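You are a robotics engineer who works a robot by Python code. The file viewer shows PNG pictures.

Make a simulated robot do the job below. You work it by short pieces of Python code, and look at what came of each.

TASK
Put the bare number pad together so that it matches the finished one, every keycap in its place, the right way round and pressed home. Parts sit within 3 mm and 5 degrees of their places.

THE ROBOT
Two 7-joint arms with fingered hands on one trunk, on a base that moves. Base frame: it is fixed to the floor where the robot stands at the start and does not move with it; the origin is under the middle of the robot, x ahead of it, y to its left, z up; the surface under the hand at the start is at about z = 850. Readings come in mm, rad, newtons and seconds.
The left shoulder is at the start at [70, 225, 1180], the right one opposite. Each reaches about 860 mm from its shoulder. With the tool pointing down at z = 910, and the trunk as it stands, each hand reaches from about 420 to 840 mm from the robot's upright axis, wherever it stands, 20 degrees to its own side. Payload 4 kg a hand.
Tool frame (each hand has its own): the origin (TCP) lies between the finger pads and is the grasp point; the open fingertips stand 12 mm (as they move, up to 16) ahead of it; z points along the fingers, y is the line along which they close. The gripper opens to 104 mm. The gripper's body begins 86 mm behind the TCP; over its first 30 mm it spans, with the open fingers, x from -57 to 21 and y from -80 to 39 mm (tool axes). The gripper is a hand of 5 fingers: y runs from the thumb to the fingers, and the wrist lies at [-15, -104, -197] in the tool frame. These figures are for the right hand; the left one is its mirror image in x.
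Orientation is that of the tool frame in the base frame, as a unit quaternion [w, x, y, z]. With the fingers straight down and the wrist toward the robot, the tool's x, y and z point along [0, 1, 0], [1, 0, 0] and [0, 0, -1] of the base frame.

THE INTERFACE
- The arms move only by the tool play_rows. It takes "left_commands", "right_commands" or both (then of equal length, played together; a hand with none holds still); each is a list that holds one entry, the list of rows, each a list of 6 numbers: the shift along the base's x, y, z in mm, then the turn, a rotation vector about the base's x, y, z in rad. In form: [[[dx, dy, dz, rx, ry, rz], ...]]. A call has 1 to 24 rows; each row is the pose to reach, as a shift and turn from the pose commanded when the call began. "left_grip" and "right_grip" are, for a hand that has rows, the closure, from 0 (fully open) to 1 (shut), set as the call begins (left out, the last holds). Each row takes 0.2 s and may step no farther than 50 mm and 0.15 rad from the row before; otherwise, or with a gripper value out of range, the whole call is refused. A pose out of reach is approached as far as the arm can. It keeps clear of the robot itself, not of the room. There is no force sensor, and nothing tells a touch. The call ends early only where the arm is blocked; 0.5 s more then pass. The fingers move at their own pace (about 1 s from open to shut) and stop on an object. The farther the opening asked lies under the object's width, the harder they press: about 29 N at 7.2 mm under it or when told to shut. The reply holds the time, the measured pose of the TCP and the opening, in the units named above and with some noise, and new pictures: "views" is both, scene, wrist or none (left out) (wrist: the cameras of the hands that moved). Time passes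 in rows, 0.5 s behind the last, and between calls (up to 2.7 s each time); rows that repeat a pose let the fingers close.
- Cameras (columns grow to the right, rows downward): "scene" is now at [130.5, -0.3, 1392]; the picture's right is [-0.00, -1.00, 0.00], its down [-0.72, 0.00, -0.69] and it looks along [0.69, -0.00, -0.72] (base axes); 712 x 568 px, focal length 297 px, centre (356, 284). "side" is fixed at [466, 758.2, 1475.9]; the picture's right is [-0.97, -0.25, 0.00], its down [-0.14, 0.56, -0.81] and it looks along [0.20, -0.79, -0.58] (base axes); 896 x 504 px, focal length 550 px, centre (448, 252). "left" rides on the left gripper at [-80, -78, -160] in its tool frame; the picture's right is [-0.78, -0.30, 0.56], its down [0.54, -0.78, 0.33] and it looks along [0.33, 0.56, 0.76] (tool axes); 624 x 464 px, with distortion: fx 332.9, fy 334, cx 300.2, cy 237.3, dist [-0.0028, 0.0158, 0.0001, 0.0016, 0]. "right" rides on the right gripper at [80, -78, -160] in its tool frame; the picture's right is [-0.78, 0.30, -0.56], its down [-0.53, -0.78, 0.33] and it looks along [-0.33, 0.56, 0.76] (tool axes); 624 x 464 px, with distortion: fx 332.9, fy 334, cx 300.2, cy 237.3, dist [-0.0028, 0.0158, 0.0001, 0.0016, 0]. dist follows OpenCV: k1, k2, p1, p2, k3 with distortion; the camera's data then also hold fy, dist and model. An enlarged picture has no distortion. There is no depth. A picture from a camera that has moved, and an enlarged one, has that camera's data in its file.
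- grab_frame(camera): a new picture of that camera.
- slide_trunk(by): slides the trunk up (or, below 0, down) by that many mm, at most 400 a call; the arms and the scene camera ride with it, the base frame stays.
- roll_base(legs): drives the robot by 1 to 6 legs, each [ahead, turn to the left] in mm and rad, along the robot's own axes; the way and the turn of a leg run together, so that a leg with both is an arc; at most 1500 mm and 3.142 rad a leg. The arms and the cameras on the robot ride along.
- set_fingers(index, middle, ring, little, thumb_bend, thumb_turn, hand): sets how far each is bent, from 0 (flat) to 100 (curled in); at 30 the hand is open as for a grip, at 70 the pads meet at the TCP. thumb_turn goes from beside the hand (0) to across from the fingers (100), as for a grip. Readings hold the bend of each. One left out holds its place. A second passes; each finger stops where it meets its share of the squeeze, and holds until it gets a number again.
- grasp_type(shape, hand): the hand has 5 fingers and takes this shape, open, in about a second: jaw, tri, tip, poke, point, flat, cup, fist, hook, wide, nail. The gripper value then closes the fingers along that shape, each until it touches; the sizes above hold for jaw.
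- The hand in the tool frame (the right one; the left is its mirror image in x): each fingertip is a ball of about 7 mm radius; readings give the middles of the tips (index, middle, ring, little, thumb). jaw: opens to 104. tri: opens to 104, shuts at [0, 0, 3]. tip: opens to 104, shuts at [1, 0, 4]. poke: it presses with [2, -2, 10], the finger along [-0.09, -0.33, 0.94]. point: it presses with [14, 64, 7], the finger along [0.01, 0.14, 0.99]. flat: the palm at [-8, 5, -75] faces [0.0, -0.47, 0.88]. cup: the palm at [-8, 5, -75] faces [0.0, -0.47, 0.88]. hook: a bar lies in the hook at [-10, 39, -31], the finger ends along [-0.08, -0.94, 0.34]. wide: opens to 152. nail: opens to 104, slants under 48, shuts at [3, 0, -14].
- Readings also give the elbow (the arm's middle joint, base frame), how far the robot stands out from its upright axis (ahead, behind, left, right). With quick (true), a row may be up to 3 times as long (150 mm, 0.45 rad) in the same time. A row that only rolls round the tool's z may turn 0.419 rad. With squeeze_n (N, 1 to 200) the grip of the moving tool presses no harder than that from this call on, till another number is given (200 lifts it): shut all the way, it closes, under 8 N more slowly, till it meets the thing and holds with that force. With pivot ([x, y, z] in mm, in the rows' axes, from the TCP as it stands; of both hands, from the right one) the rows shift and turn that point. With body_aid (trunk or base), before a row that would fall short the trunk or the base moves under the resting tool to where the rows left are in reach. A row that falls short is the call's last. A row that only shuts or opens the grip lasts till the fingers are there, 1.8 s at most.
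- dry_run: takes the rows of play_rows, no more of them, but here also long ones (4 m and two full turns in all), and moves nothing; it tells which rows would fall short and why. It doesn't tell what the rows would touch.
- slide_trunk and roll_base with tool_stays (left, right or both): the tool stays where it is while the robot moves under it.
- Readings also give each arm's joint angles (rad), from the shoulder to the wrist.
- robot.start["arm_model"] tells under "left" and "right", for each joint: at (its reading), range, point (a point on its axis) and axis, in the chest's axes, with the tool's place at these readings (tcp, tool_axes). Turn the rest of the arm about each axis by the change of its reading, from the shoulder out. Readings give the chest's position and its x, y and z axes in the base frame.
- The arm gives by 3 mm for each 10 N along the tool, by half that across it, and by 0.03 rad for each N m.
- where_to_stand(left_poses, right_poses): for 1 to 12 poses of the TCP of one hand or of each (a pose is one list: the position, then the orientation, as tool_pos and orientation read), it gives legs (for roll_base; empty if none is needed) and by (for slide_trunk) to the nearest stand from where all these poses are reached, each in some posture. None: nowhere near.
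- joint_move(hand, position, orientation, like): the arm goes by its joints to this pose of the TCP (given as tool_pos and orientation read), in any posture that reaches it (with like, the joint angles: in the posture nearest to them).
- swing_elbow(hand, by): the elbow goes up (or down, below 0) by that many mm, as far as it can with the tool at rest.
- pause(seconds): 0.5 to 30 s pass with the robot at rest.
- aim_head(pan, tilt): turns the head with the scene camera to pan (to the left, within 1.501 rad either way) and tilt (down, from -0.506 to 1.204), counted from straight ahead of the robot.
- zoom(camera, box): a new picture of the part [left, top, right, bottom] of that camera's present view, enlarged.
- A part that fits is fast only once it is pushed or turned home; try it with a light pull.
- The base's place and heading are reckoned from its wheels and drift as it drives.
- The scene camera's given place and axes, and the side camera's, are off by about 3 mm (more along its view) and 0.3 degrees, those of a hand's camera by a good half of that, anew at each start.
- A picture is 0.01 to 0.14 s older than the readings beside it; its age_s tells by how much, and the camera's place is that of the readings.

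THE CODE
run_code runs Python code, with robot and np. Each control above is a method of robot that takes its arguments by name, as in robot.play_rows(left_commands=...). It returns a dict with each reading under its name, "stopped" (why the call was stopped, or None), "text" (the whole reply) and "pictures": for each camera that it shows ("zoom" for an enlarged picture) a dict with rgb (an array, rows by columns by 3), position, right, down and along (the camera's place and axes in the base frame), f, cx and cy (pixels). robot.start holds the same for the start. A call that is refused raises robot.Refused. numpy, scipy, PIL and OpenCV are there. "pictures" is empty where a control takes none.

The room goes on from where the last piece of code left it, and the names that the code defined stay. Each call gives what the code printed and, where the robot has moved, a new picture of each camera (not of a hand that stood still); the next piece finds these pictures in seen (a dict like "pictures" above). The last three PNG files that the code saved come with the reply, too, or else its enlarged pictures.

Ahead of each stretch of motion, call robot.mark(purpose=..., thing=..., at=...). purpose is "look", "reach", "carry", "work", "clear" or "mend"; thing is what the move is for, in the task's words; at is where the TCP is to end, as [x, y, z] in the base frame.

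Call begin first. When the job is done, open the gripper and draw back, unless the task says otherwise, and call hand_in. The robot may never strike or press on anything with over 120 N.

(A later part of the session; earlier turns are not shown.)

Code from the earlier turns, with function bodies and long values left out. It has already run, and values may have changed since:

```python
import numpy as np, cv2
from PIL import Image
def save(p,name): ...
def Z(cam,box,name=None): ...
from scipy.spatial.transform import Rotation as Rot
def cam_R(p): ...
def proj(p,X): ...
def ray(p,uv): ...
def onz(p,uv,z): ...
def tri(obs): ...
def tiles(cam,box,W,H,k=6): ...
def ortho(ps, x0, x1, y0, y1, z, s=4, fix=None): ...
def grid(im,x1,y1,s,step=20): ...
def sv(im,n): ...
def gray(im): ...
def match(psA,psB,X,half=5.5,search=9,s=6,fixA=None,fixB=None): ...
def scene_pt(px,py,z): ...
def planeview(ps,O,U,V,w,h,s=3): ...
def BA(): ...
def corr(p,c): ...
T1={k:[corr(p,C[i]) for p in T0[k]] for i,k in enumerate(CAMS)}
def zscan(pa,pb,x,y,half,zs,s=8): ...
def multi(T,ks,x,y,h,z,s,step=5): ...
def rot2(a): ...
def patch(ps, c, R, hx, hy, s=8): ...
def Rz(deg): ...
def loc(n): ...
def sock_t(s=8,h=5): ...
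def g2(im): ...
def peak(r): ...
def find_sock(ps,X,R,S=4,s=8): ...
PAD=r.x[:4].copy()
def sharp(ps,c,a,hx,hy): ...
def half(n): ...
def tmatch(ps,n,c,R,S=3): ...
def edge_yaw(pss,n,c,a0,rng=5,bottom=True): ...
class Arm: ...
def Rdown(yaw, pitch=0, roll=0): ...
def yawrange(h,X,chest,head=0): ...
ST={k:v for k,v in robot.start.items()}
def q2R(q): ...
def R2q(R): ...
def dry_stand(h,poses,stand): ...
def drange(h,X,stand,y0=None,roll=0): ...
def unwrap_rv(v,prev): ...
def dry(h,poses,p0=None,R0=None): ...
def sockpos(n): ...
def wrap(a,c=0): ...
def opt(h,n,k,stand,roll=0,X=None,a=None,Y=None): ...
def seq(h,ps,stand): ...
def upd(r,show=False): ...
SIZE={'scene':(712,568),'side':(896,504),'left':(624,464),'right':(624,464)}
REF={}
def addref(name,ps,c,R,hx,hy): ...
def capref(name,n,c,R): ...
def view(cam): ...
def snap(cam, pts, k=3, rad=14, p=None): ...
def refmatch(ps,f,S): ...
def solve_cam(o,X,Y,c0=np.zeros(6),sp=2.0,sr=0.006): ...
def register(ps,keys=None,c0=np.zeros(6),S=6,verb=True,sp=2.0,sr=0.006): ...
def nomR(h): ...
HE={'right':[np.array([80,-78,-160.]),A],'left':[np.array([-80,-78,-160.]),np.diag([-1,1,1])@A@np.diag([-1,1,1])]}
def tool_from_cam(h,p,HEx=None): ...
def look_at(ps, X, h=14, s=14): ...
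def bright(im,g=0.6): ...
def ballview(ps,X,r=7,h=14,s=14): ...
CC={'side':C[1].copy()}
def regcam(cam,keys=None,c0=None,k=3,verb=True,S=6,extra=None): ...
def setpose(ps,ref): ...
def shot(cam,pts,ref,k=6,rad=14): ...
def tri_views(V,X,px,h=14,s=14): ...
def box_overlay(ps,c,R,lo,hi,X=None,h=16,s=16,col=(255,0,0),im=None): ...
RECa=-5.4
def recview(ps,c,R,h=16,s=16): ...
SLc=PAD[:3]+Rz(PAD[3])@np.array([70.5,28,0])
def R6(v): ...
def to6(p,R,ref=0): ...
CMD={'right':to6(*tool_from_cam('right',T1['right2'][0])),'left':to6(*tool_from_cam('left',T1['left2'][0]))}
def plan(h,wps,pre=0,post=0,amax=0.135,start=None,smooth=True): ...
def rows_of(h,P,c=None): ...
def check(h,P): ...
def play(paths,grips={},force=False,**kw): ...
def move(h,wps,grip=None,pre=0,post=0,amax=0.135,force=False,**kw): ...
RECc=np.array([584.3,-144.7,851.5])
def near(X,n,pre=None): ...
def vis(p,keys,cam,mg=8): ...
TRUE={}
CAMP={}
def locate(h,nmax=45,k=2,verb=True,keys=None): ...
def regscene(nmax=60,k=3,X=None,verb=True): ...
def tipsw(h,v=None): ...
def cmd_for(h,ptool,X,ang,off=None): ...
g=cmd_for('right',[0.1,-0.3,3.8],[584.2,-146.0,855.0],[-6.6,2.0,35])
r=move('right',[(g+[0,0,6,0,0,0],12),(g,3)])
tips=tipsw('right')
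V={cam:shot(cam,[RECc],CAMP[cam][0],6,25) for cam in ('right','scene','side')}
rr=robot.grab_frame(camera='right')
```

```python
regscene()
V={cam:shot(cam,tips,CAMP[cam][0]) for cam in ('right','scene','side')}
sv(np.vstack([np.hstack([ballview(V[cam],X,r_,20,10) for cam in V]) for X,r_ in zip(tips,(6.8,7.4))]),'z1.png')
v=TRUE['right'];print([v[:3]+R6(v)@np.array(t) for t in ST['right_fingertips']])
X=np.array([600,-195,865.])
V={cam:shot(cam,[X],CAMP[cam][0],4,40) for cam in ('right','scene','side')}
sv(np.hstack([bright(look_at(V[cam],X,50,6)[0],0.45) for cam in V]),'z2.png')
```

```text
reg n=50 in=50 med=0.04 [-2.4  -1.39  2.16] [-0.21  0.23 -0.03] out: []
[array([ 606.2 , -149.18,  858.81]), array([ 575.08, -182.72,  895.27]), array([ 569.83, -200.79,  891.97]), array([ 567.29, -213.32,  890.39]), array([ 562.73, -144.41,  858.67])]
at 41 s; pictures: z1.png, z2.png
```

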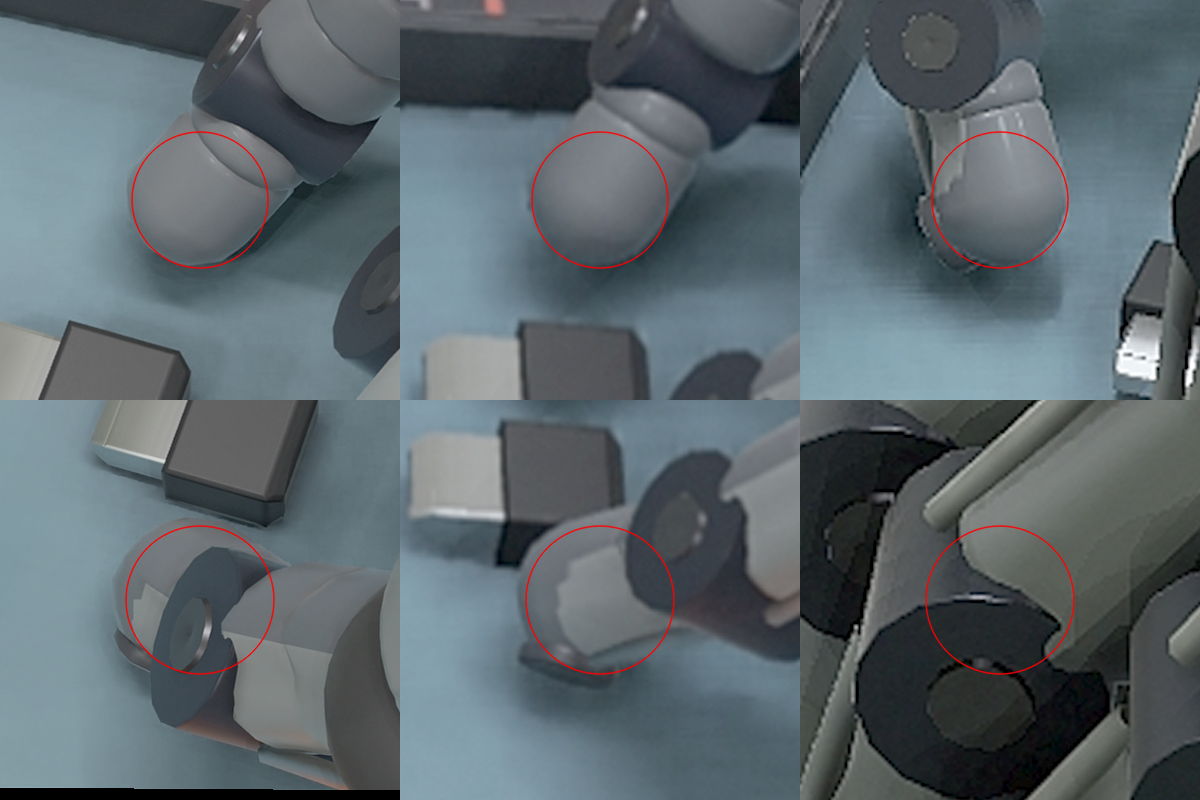

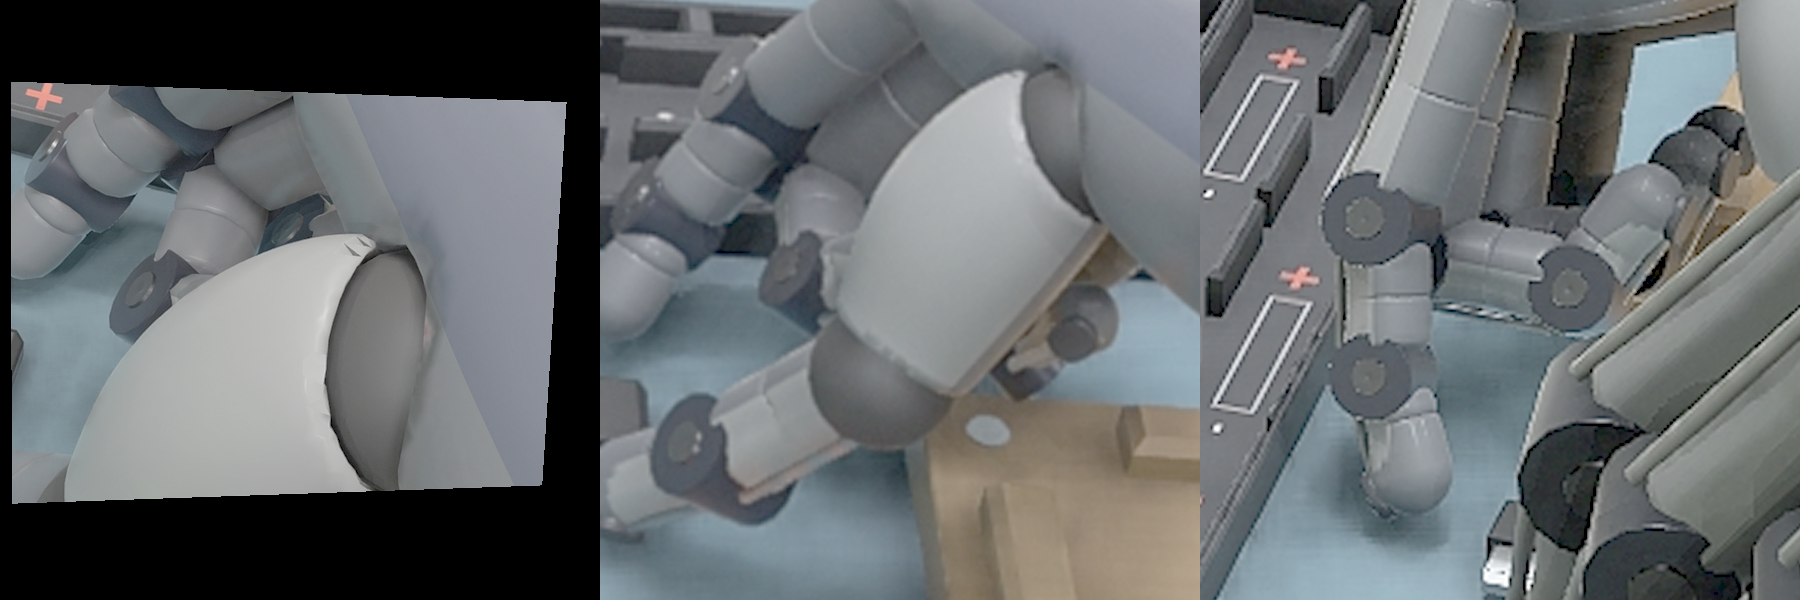

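```python
robot.mark(purpose='mend',thing='receiver plug',at=[584,-150,890])
r=move('right',[([584,-150,890,-6.6,0,35],20)])
r=upd(robot.grasp_type(shape='nail',hand='right'));print(r['right_fingertips'],r['right_grip_width'],r['right_bend'])
robot.mark(purpose='reach',thing='receiver plug',at=[584,-143,853])
r=move('right',[([584,-146,878,-6.0,0,35],3)],grip=0.75);print(r['right_fingertips'],r['right_bend'])
locate('right');regscene();tips=tipsw('right');print(tips)
V={cam:shot(cam,tips,CAMP[cam][0]) for cam in ('right','scene','side')}
sv(np.vstack([np.hstack([ballview(V[cam],X,r_,20,10) for cam in V]) for X,r_ in zip(tips,(6.8,7.4))]),'z1.png')
```

```text
right n 2 cmd [ 584.  -150.   890.    -6.6    0.    35. ] read-cmd [-0.2  -0.1   2.1  -0.17 -0.09 -0.04] w 26.5 tips [-0.2, 21.5, 4.5] [-0.6, -22.2, 3.0] chest z 1083.1
[[0.3, 57.8, 3.1], [-8.8, -3.9, -47.5], [-25.8, -7.1, -55.6], [-37.1, -8.2, -61.7], [0.0, -59.0, 2.5]] 100.1 [31.0, 93.0, 95.0, 96.0, 32.0, 100.0]
right n 5 cmd [ 584. -146.  878.   -6.    0.   35.] read-cmd [ 0.3   0.1   3.1  -0.28 -0.03  0.05] w 32.5 tips [1.7, 21.3, -13.9] [1.5, -23.8, -14.9] chest z 1083.1
[[1.7, 21.3, -13.9], [-8.8, -3.9, -47.5], [-25.8, -7.1, -55.6], [-37.1, -8.2, -61.7], [1.5, -23.8, -14.9]] [71.0, 93.0, 95.0, 96.0, 45.0, 100.0]
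reg n=39 in=39 med=0.04 [-0.09 -0.49 -0.63] [-0.01  0.03 -0.02] out: []
right true [ 584.37 -145.94  879.77   -6.34   -0.02   34.95] true-cmd [ 0.37  0.06  1.77 -0.34 -0.02 -0.05]
reg n=51 in=51 med=0.04 [-2.47 -1.35  1.99] [-0.21  0.21 -0.04] out: []
[array([ 604.82, -154.82,  892.13]), array([ 559.92, -150.57,  892.85])]
at 44 s; pictures: scene, right, side, z1.png
```

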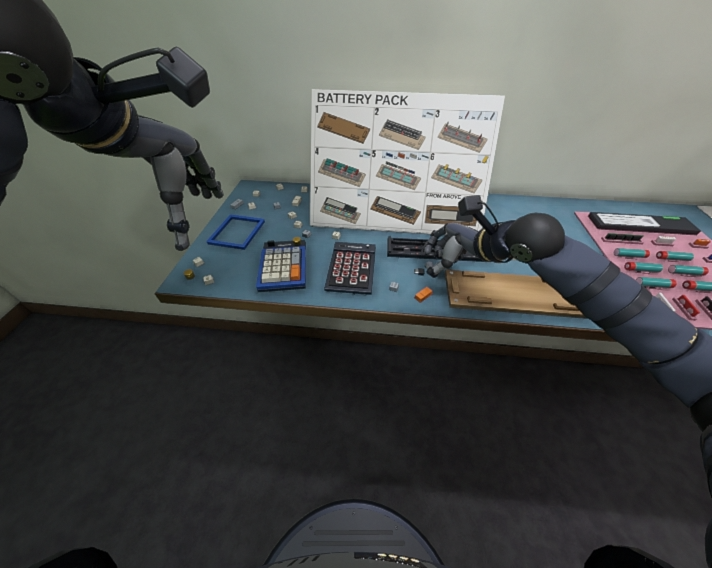

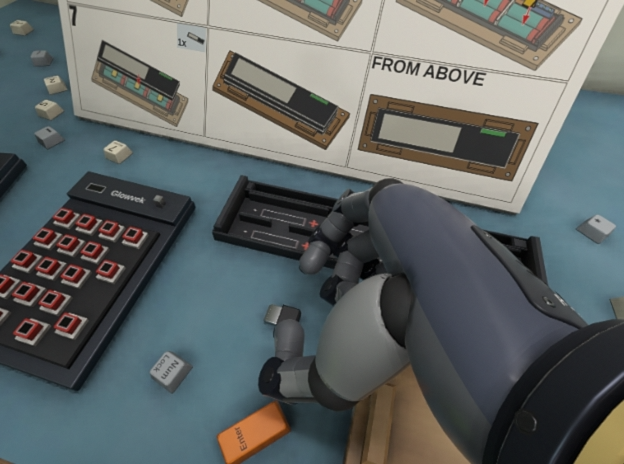

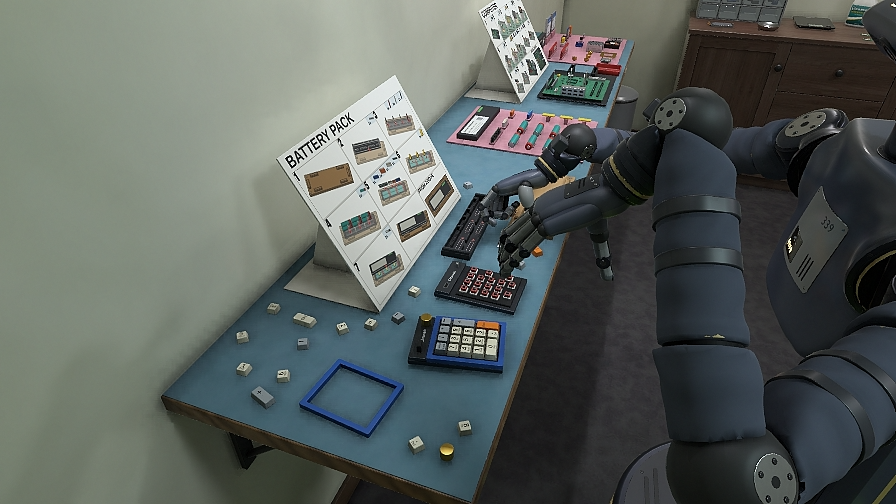

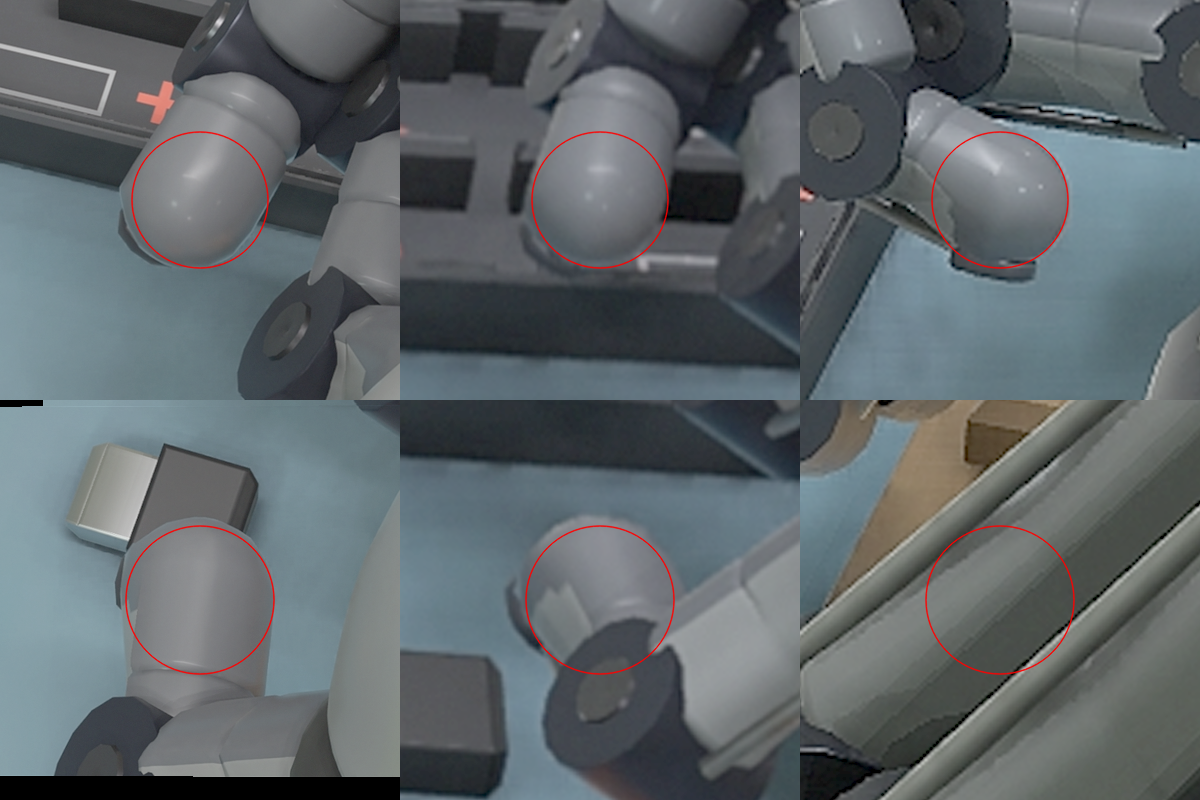

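```python
print(ST['chest axes'],ST['chest position'])
for nm,X in (('d1',[574,-204,858]),):
    for z_ in (856,858,860,862): print(z_,zscan(T1['scene'],T1['right'],573,-204,6,[z_]),zscan(T1['side'],T1['right'],573,-204,6,[z_]))
sv(multi(T1,('scene','side','right'),580,-205,25,858,8),'z1.png')
v=TRUE['right'];X=v[:3]+R6(v)@np.array([-38,3,-49.])
V={cam:shot(cam,[X],CAMP[cam][0],6,25) for cam in ('scene','side')}
sv(np.hstack([ballview(V[cam],X,6.5,35,8) for cam in V]),'z2.png')
for rl in (-57,-60,-63,-66):
    B=np.array([*SLc[:2],873.5]);w=np.array([0,0,0,84,0,rl],float);w[:3]=B-R6(w)@np.array([1.6,-1.2,-14.4])
    print(rl,check('right',plan('right',[([600,-100,930,20,0,10],40),(w+[0,0,25,0,0,0],40),(w,8)])))
```

```text
[[1.0, 0.0, -0.0002], [0.0, 1.0, 0.0], [0.0002, 0.0, 1.0]] [0.6, 0.2, 1083.1]
856 (856, np.float64(0.07331523100200567)) (856, np.float64(0.34948870356400336))
858 (858, np.float64(0.333361438801637)) (858, np.float64(-0.2373714214416702))
860 (860, np.float64(0.6740977847764728)) (860, np.float64(-0.37809025906610305))
862 (862, np.float64(0.9422907356962201)) (862, np.float64(0.07949109127709401))
-57 True
-60 True
DRY 22 [0, 1, 2, 3, 4, 5, 6, 7, 8, 9, 10, 11, 12, 13, 14, 15, 16, 17, 18, 19, 20, 21] right hand would fall short: row 20, 21, 22 (row 20: joint 5, 7 at its end (1 is at the shoulder); short by 5.0 mm and 0.0 rad; another posture of the arm reaches the last pose; with body_aid the robot looks for a place from which the rows are in reach)
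-63 False
DRY 22 [0, 1, 2, 3, 4, 5, 6, 7, 8, 9, 10, 11, 12, 13, 14, 15, 16, 17, 18, 19, 20, 21] right hand would fall short: row 18, 19, 20, 21, 22 (row 18: joint 5, 7 at its end (1 is at the shoulder); short by 5.0 mm and 0.07 rad; another posture of the arm reaches the last pose; with body_aid the robot looks for a place from which the rows are in reach)
-66 False
at 44 s; pictures: scene, side, z1.png, z2.png
```

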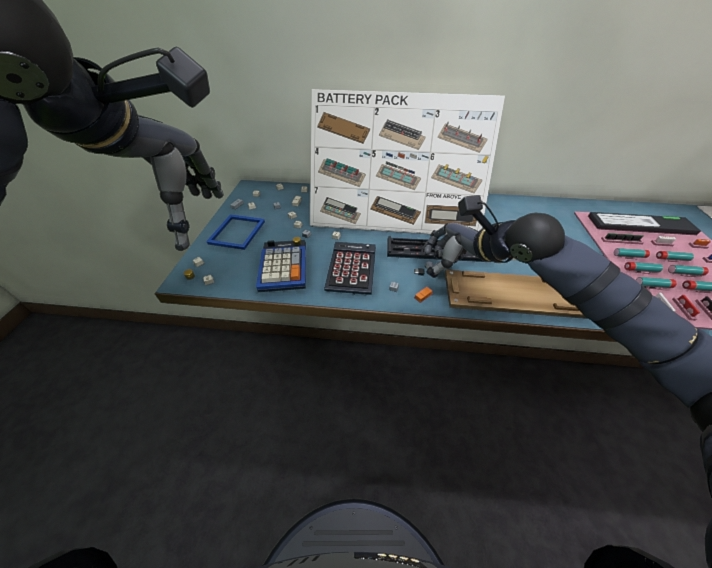

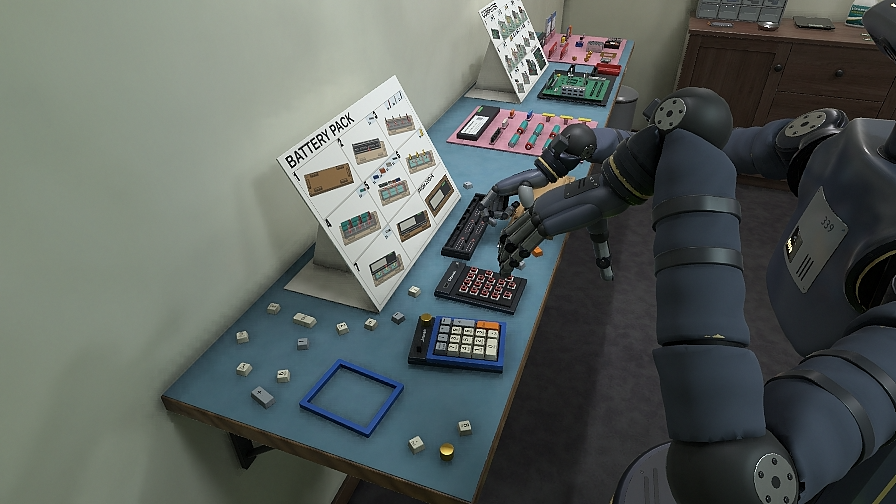

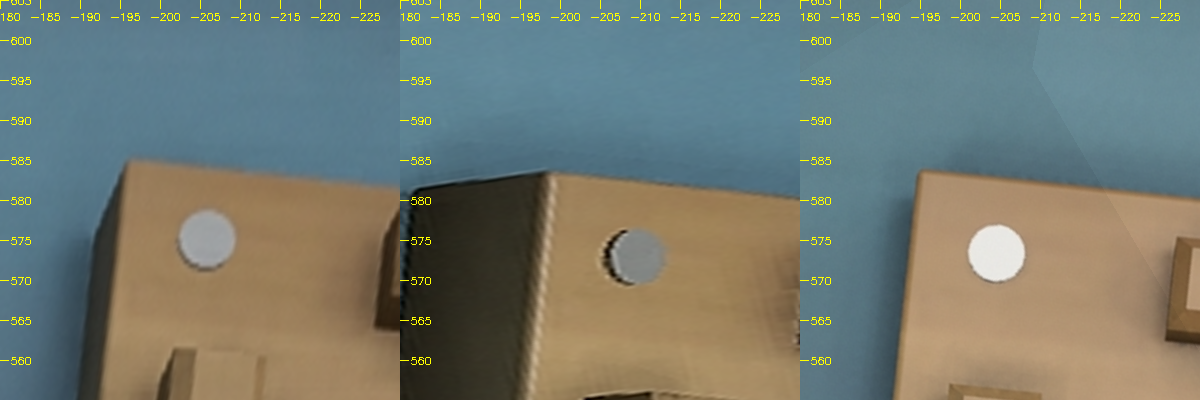

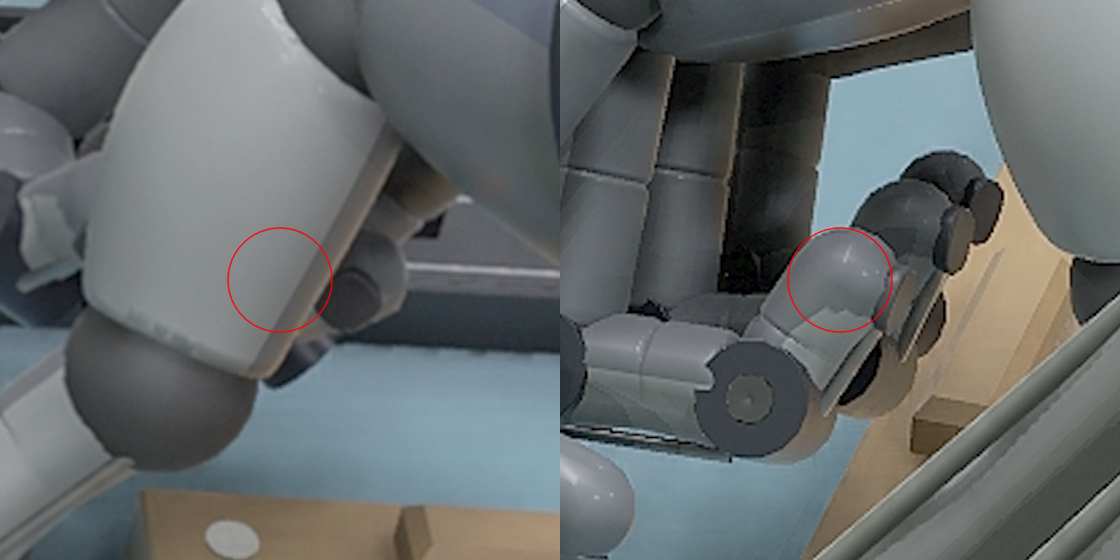

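```python
g=cmd_for('right',[1.7,-0.9,-14.3],[584.1,-146.9,856.0],[-5.9,1.0,25.5]);print(g)
r=move('right',[(g+[0,0,8,0,0,0],10),(g,3)])
locate('right');tips=tipsw('right');print(tips,ST['chest axes'][0],ST['right_fingertips'])
regscene()
V={cam:shot(cam,[RECc],CAMP[cam][0],5,25) for cam in ('right','scene','side')}
sv(np.hstack([recview(V[k],RECc,Rz(RECa),30,8) for k in V]),'z1.png')
```

```text
[ 585.33 -142.48  840.6    -5.56    1.02   25.55]
right n 6 cmd [ 585.33 -142.48  840.6    -5.56    1.02   25.55] read-cmd [ 1.47 -2.62  4.3  -0.21 -0.18  0.19] w 24.8 tips [2.5, 20.2, -12.6] [2.4, -20.7, -15.0] chest z 1083.1
reg n=25 in=24 med=0.05 [1.38 0.56 0.86] [-0.06  0.02 -0.07] out: ['Tq1']
right true [ 586.2  -142.74  843.73   -5.76    0.87   25.59] true-cmd [ 0.86 -0.25  3.13 -0.2  -0.15  0.04]
[array([ 605.78, -147.92,  856.48]), array([ 564.95, -144.93,  857.98])] [1.0, 0.0, 0.0001] [[2.5, 20.2, -12.6], [-8.8, -3.9, -47.5], [-25.8, -7.1, -55.6], [-37.0, -9.1, -61.4], [2.4, -20.7, -15.0]]
reg n=50 in=50 med=0.04 [-2.54 -1.43  2.02] [-0.21  0.22 -0.04] out: []
at 46 s; pictures: scene, right, side, z1.png
```

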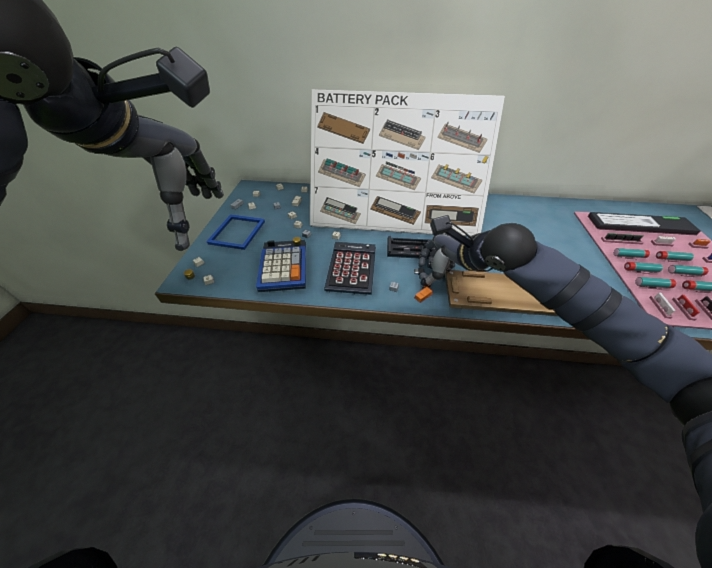

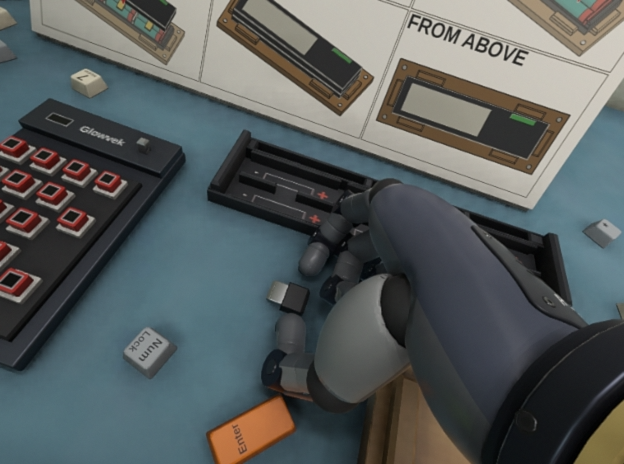

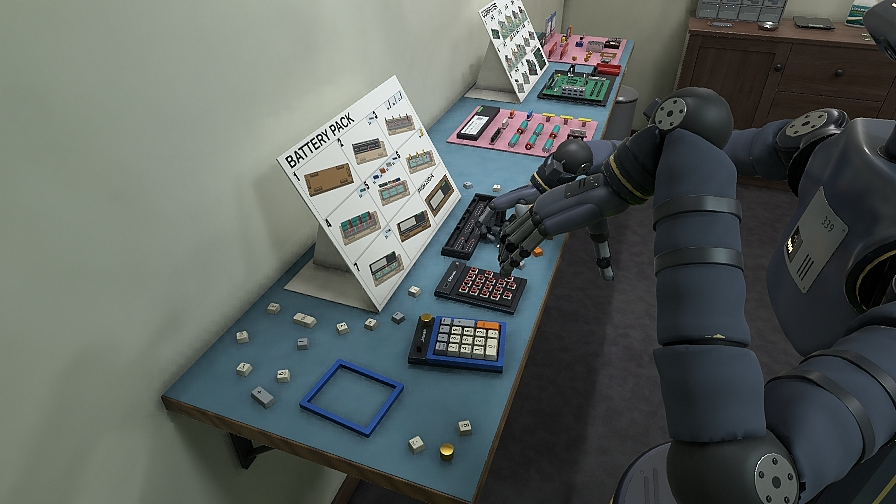

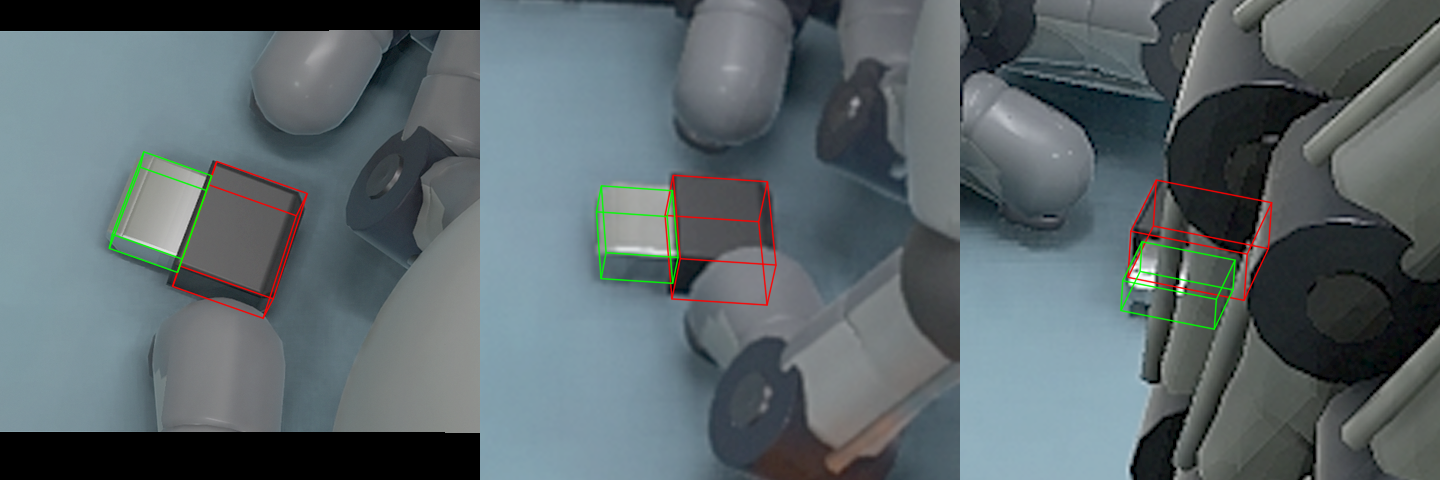

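```python
def grip(h,g,sq=None,n=1):
    kw={} if sq is None else dict(squeeze_n=sq)
    return play({h:np.array([CMD[h]]*n)},{h:g},True,**kw)
r=grip('right',1,6)
robot.mark(purpose='carry',thing='receiver plug',at=[668,27,866])
r=move('right',[(CMD['right']+[0,0,24,0,0,0],8)])
locate('right');regscene();tips=tipsw('right');print(tips)
v=TRUE['right'];c=RECc+[0,0,21]
V={cam:shot(cam,[c],CAMP[cam][0],5,25) for cam in ('right','scene','side')}
sv(np.hstack([recview(V[k],c,Rz(RECa),25,10) for k in V]),'z1.png')
```

```text
right n 1 cmd [ 585.33 -142.48  840.6    -5.56    1.02   25.55] read-cmd [ 1.17 -1.32  3.5  -0.19 -0.25  0.1 ] w 9.7 tips [2.6, 12.1, -13.3] [4.7, -14.4, -14.7] chest z 1083.1
right n 3 cmd [ 585.33 -142.48  864.6    -5.56    1.02   25.55] read-cmd [ 1.57 -2.12  2.1  -0.21 -0.18  0.19] w 9.2 tips [3.6, 10.8, -12.6] [3.3, -14.5, -14.5] chest z 1083.1
reg n=33 in=31 med=0.04 [ 0.26  0.37 -1.51] [-0.04  0.08 -0.06] out: ['Tq1', 'Tp1']
right true [ 586.28 -143.89  866.01   -5.76    0.9    25.6 ] true-cmd [ 0.94 -1.41  1.4  -0.2  -0.12  0.06]
reg n=50 in=50 med=0.04 [-2.47 -1.46  2.01] [-0.2   0.22 -0.04] out: []
[array([ 596.6 , -147.14,  879.1 ]), array([ 571.29, -145.69,  880.28])]
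at 48 s; pictures: scene, right, side, z1.png
```

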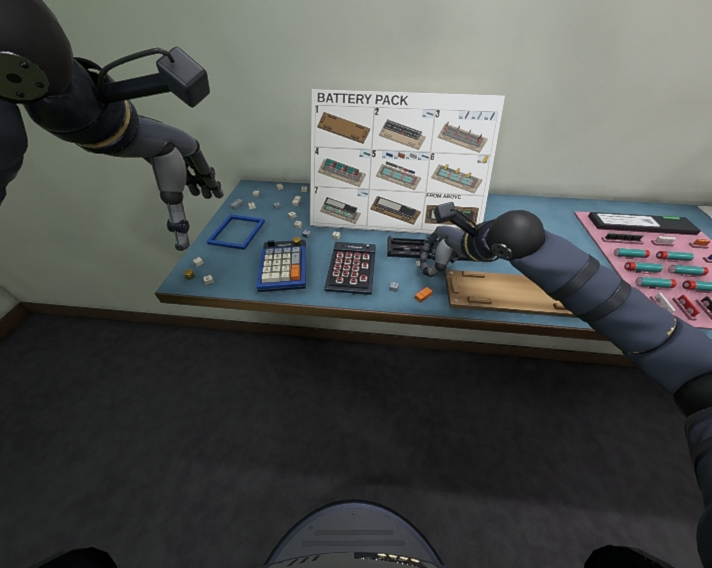

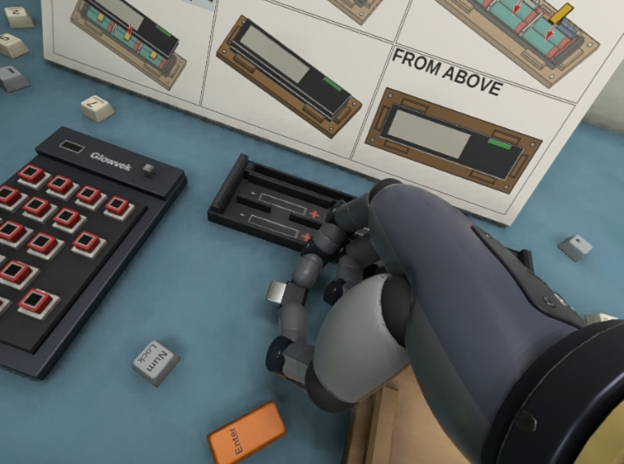

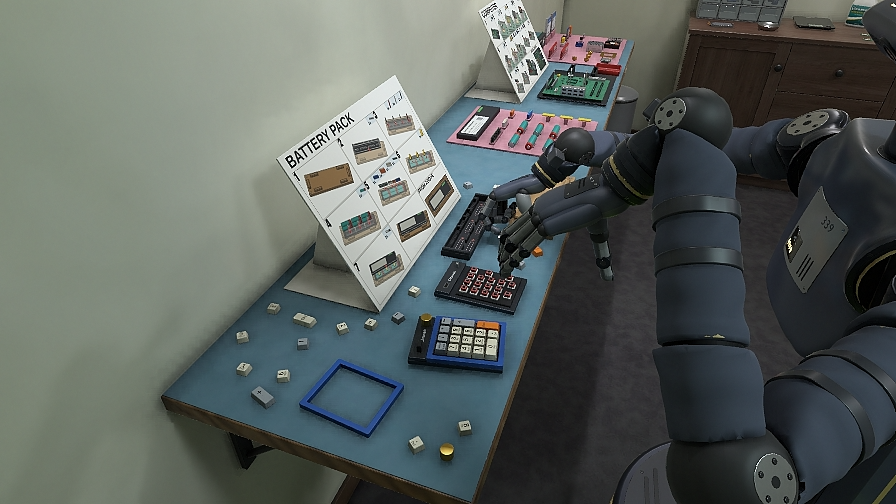

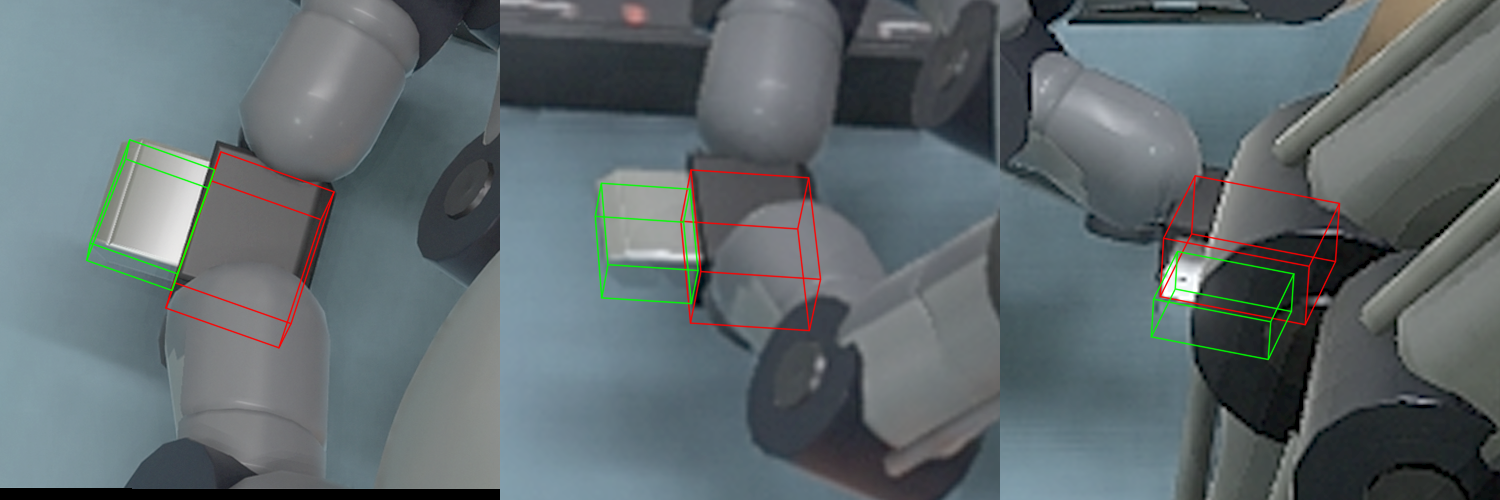

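```python
def Rx(d): return Rot.from_euler('x',d,degrees=True).as_matrix()
def Ry(d): return Rot.from_euler('y',d,degrees=True).as_matrix()
def hold(h,c,R):
    v=TRUE[h];Rt=R6(v);return Rt.T@(np.array(c,float)-v[:3]),Rt.T@R
def tool_for(held,c,R,ref=0):
    Rt=R@held[1].T;return to6(np.array(c,float)-Rt@held[0],Rt,ref)
def held_now(h,held,v=None):
    v=TRUE[h] if v is None else v;return v[:3]+R6(v)@held[0],R6(v)@held[1]
SLc=PAD[:3]+Rz(PAD[3])@np.array([70.7,28,0]);SLc[2]=865.1
HELD=hold('right',[584.3,-144.6,873.9],Rz(RECa))
Rf=Rz(PAD[3]+90)@Rx(-85.5)
tipf=lambda z:np.array([*SLc[:2],z])-Rf@np.array([0,15,0])
w=tool_for(HELD,tipf(874),Rf);print(w)
mid=(CMD['right']+w)/2;mid[2]=905
q3=mid*0.3+w*0.7;q3[2]=903
r=move('right',[(mid,35),(q3,35),(w+[0,0,8,0,0,0],20),(w,5)])
locate('right');regscene();c,R=held_now('right',HELD);print(c,tipf(874))
V={cam:shot(cam,[c+[0,0,-8]],CAMP[cam][0],5,25) for cam in ('right','scene','side')}
sv(np.hstack([recview(V[k],c,R,27,10) for k in V]),'z1.png')
```

```text
[664.19  27.2  887.45  84.79   0.43 -59.9 ]
right n 20 cmd [664.19  27.2  887.45  84.79   0.43 -59.9 ] read-cmd [-0.69 -0.9   3.05 -0.04  0.09 -0.13] w 8.7 tips [3.6, 10.8, -12.6] [3.5, -13.8, -14.9] chest z 1080.8
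reg n=8 in=8 med=0.07 [-1.13 -0.13 -0.98] [-0.12 -0.16 -0.06] out: []
right true [664.09  25.71 888.54  84.6    0.29 -60.07] true-cmd [-0.1  -1.49  1.09 -0.19 -0.14 -0.17]
reg n=47 in=47 med=0.05 [-2.62 -1.41  1.88] [-0.2   0.2  -0.04] out: []
[656.13  24.67 890.02] [656.24  26.13 888.95]
at 53 s; pictures: scene, right, side, z1.png
```

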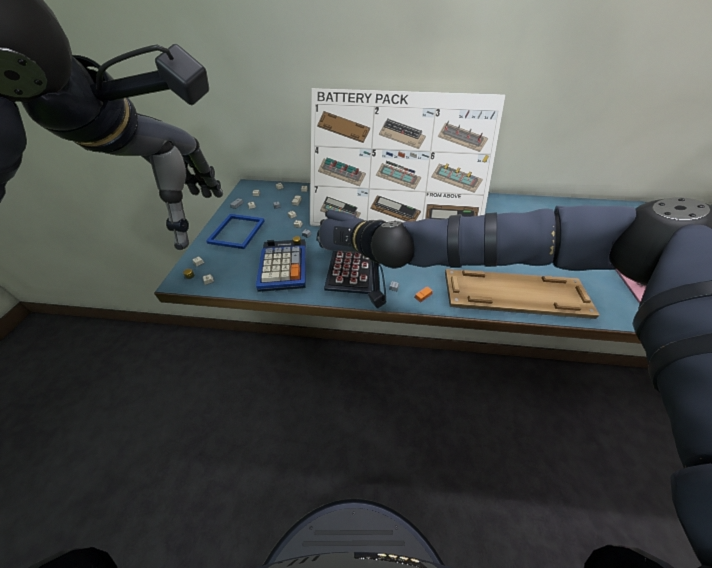

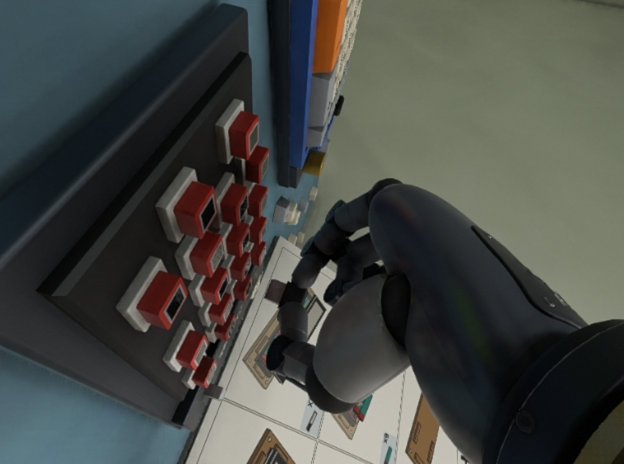

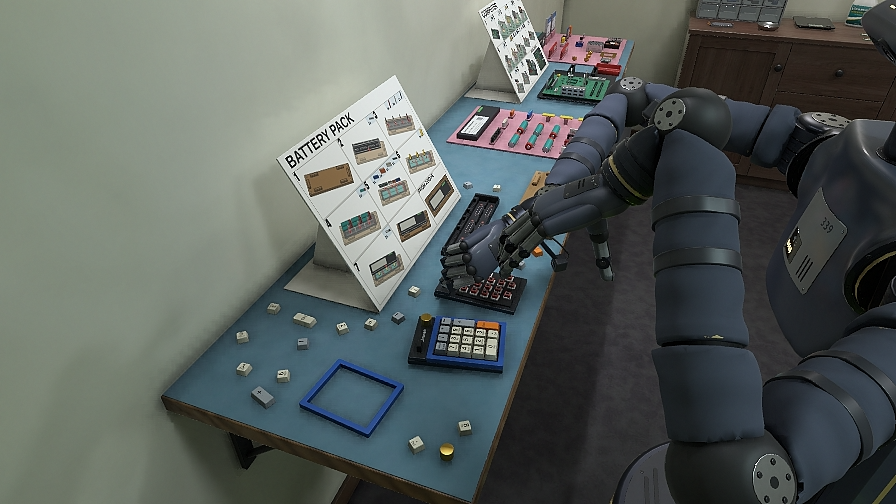

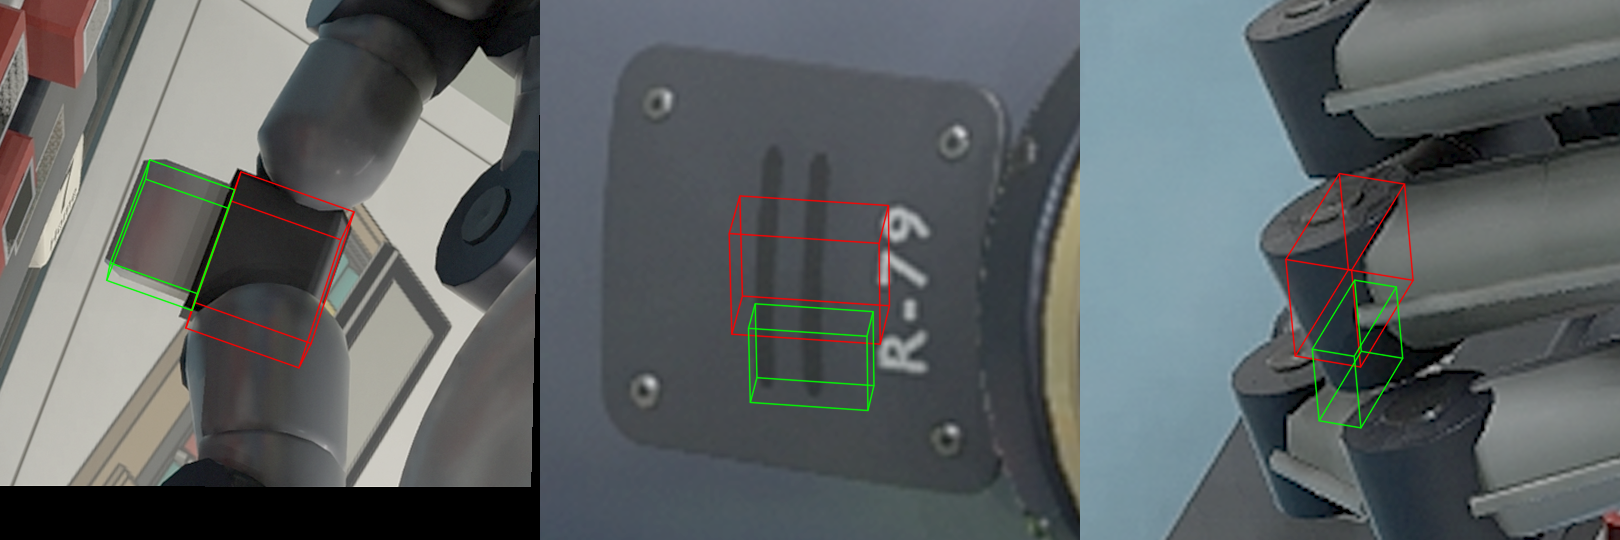

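```python
import glob,json
fs=sorted(glob.glob('*_zoom.png'));print(len(fs),fs[-3:])
im=Image.open(fs[-1]);print(im.info)
Vnow=V;Tnow=TRUE['right'].copy()
for f in fs[-45:]:
    i=Image.open(f);print(f,i.size,str(i.info)[:230])
```

```text
0 []
Traceback (most recent call last):
  File "code35", line 4, in <module>
    im=Image.open(fs[-1]);print(im.info)
                  ~~^^^^
IndexError: list index out of range
at 53 s; pictures: none, as the robot has not moved
```

```python
Vnow=V;Tnow=TRUE['right'].copy()
def cam_from_tool(h,v):
    Rt=R6(v);Rc=Rt@HE[h][1];return dict(position=v[:3]+Rt@HE[h][0],right=Rc[:,0],down=Rc[:,1],along=Rc[:,2])
def basis(p,X):
    d=np.asarray(X,float)-p['position'];d/=np.linalg.norm(d);l=-np.array(p['right']);l=l-d*(l@d);l/=np.linalg.norm(l);return np.cross(l,-d),l
vl=np.array([586.28,-143.89,866.01,-5.76,0.9,25.6]);c0=RECc+[0,0,21]
u1,l1=basis(cam_from_tool('right',vl),c0);u2,l2=basis(CAMP['scene'][0],c0)
d,res,_,sg=np.linalg.lstsq(np.array([u1,l1,u2,l2]),np.array([1.0,0.3,1.5,0.1]),rcond=None);print(c0+d,res,sg)
Rt=R6(vl);HELD=(Rt.T@(c0+d-vl[:3]),Rt.T@Rz(RECa))
c,R=held_now('right',HELD);print(c,c+R@np.array([0,15,0]),SLc)
locate('left',verb=True)
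V={cam:shot(cam,[c+[0,0,-8]],CAMP[cam][0],6,15) for cam in ('right','left')}
sv(np.hstack([recview(V['right'],c,R,18,24),cv2.resize(box_overlay(V['left'],SLc,Rz(PAD[3]),[-2.7,-6.5,0],[2.7,6.5,0],h=36,s=12),(864,864))]),'z1.png')
```

```text
[ 584.28 -144.15  874.62] [0.03] [1.41 1.38 0.3 ]
[655.38  24.69 889.64] [654.25  24.78 874.68] [655.07  26.26 865.1 ]
reg n=34 in=34 med=0.05 [-0.64  0.04 -0.76] [ 0.03  0.07 -0.16] out: []
left true [ 468.3   205.26 1071.18   -0.26   -0.16   -0.06] true-cmd [ 0.12  0.13 -0.43 -0.26 -0.16 -0.06]
at 53 s; pictures: z1.png
```

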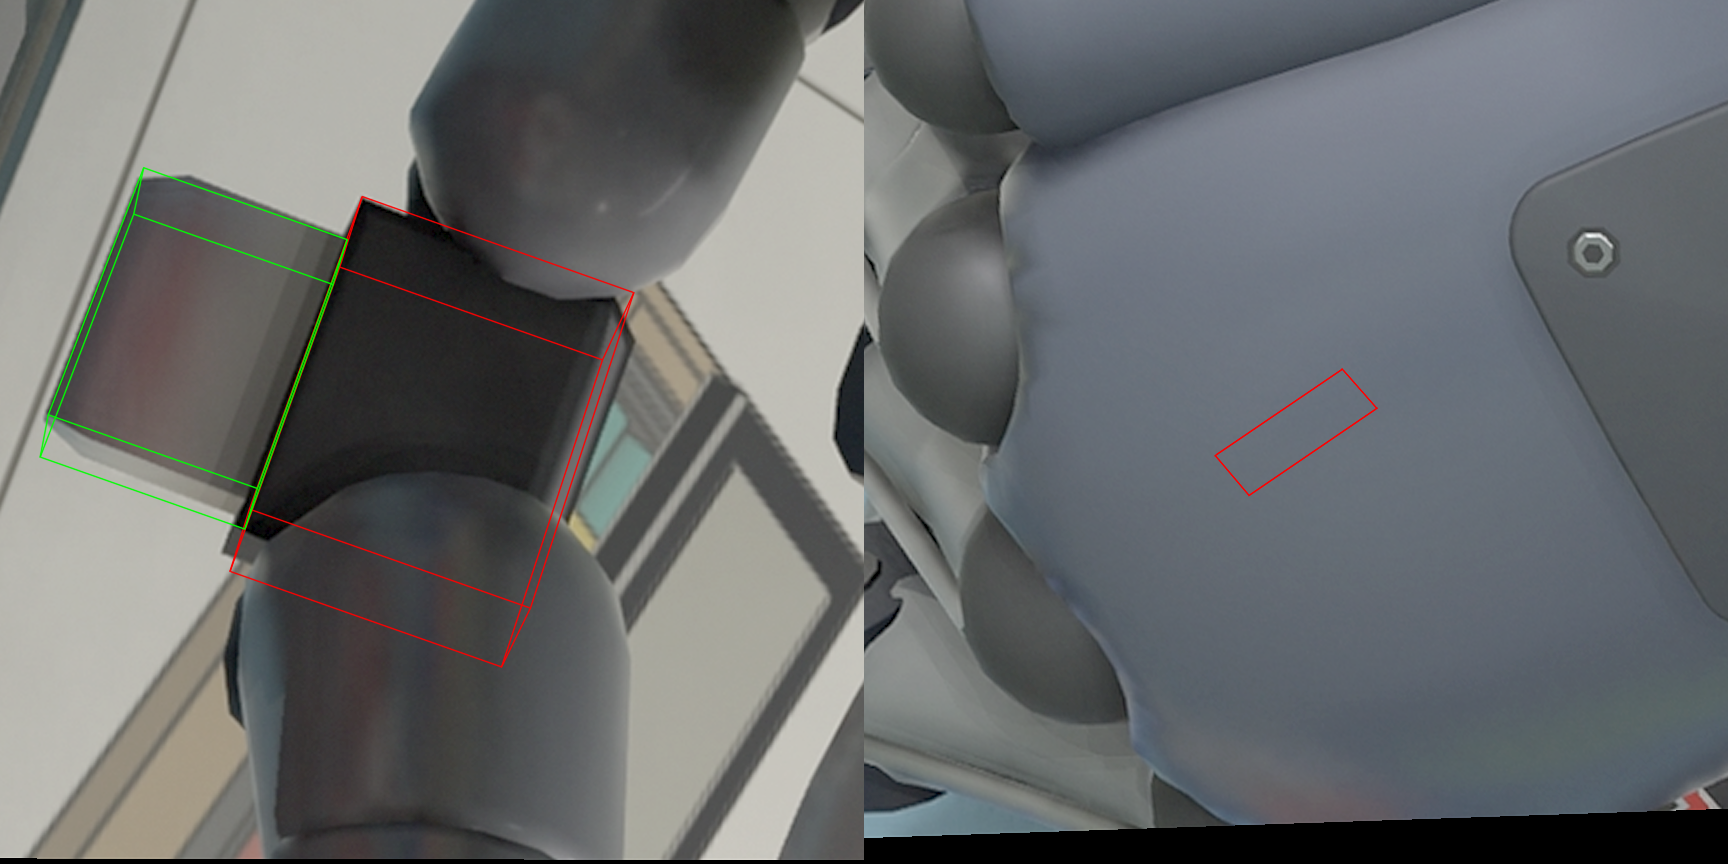

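```python
Xc=c.copy()
im,Rv=look_at(V['right'],Xc,18,30);im=bright(im,0.45)
for X,r_ in zip(tipsw('right'),(6.8,7.4)):
    o=V['right'][0]['position'];d=X-o;t=((Xc-o)@Rv[:,2])/(d@Rv[:,2]);Y=o+d*t-Xc
    cv2.circle(im,(int((18-Y@Rv[:,1])*30),int((18-Y@Rv[:,0])*30)),int(r_*t*30),(255,0,0),1,cv2.LINE_AA)
sv(im,'z1.png');print(tipsw('right'))
```

```text
[array([652.45,  37.64, 891.76]), array([648.2 ,  13.33, 892.87])]
at 53 s; pictures: z1.png
```

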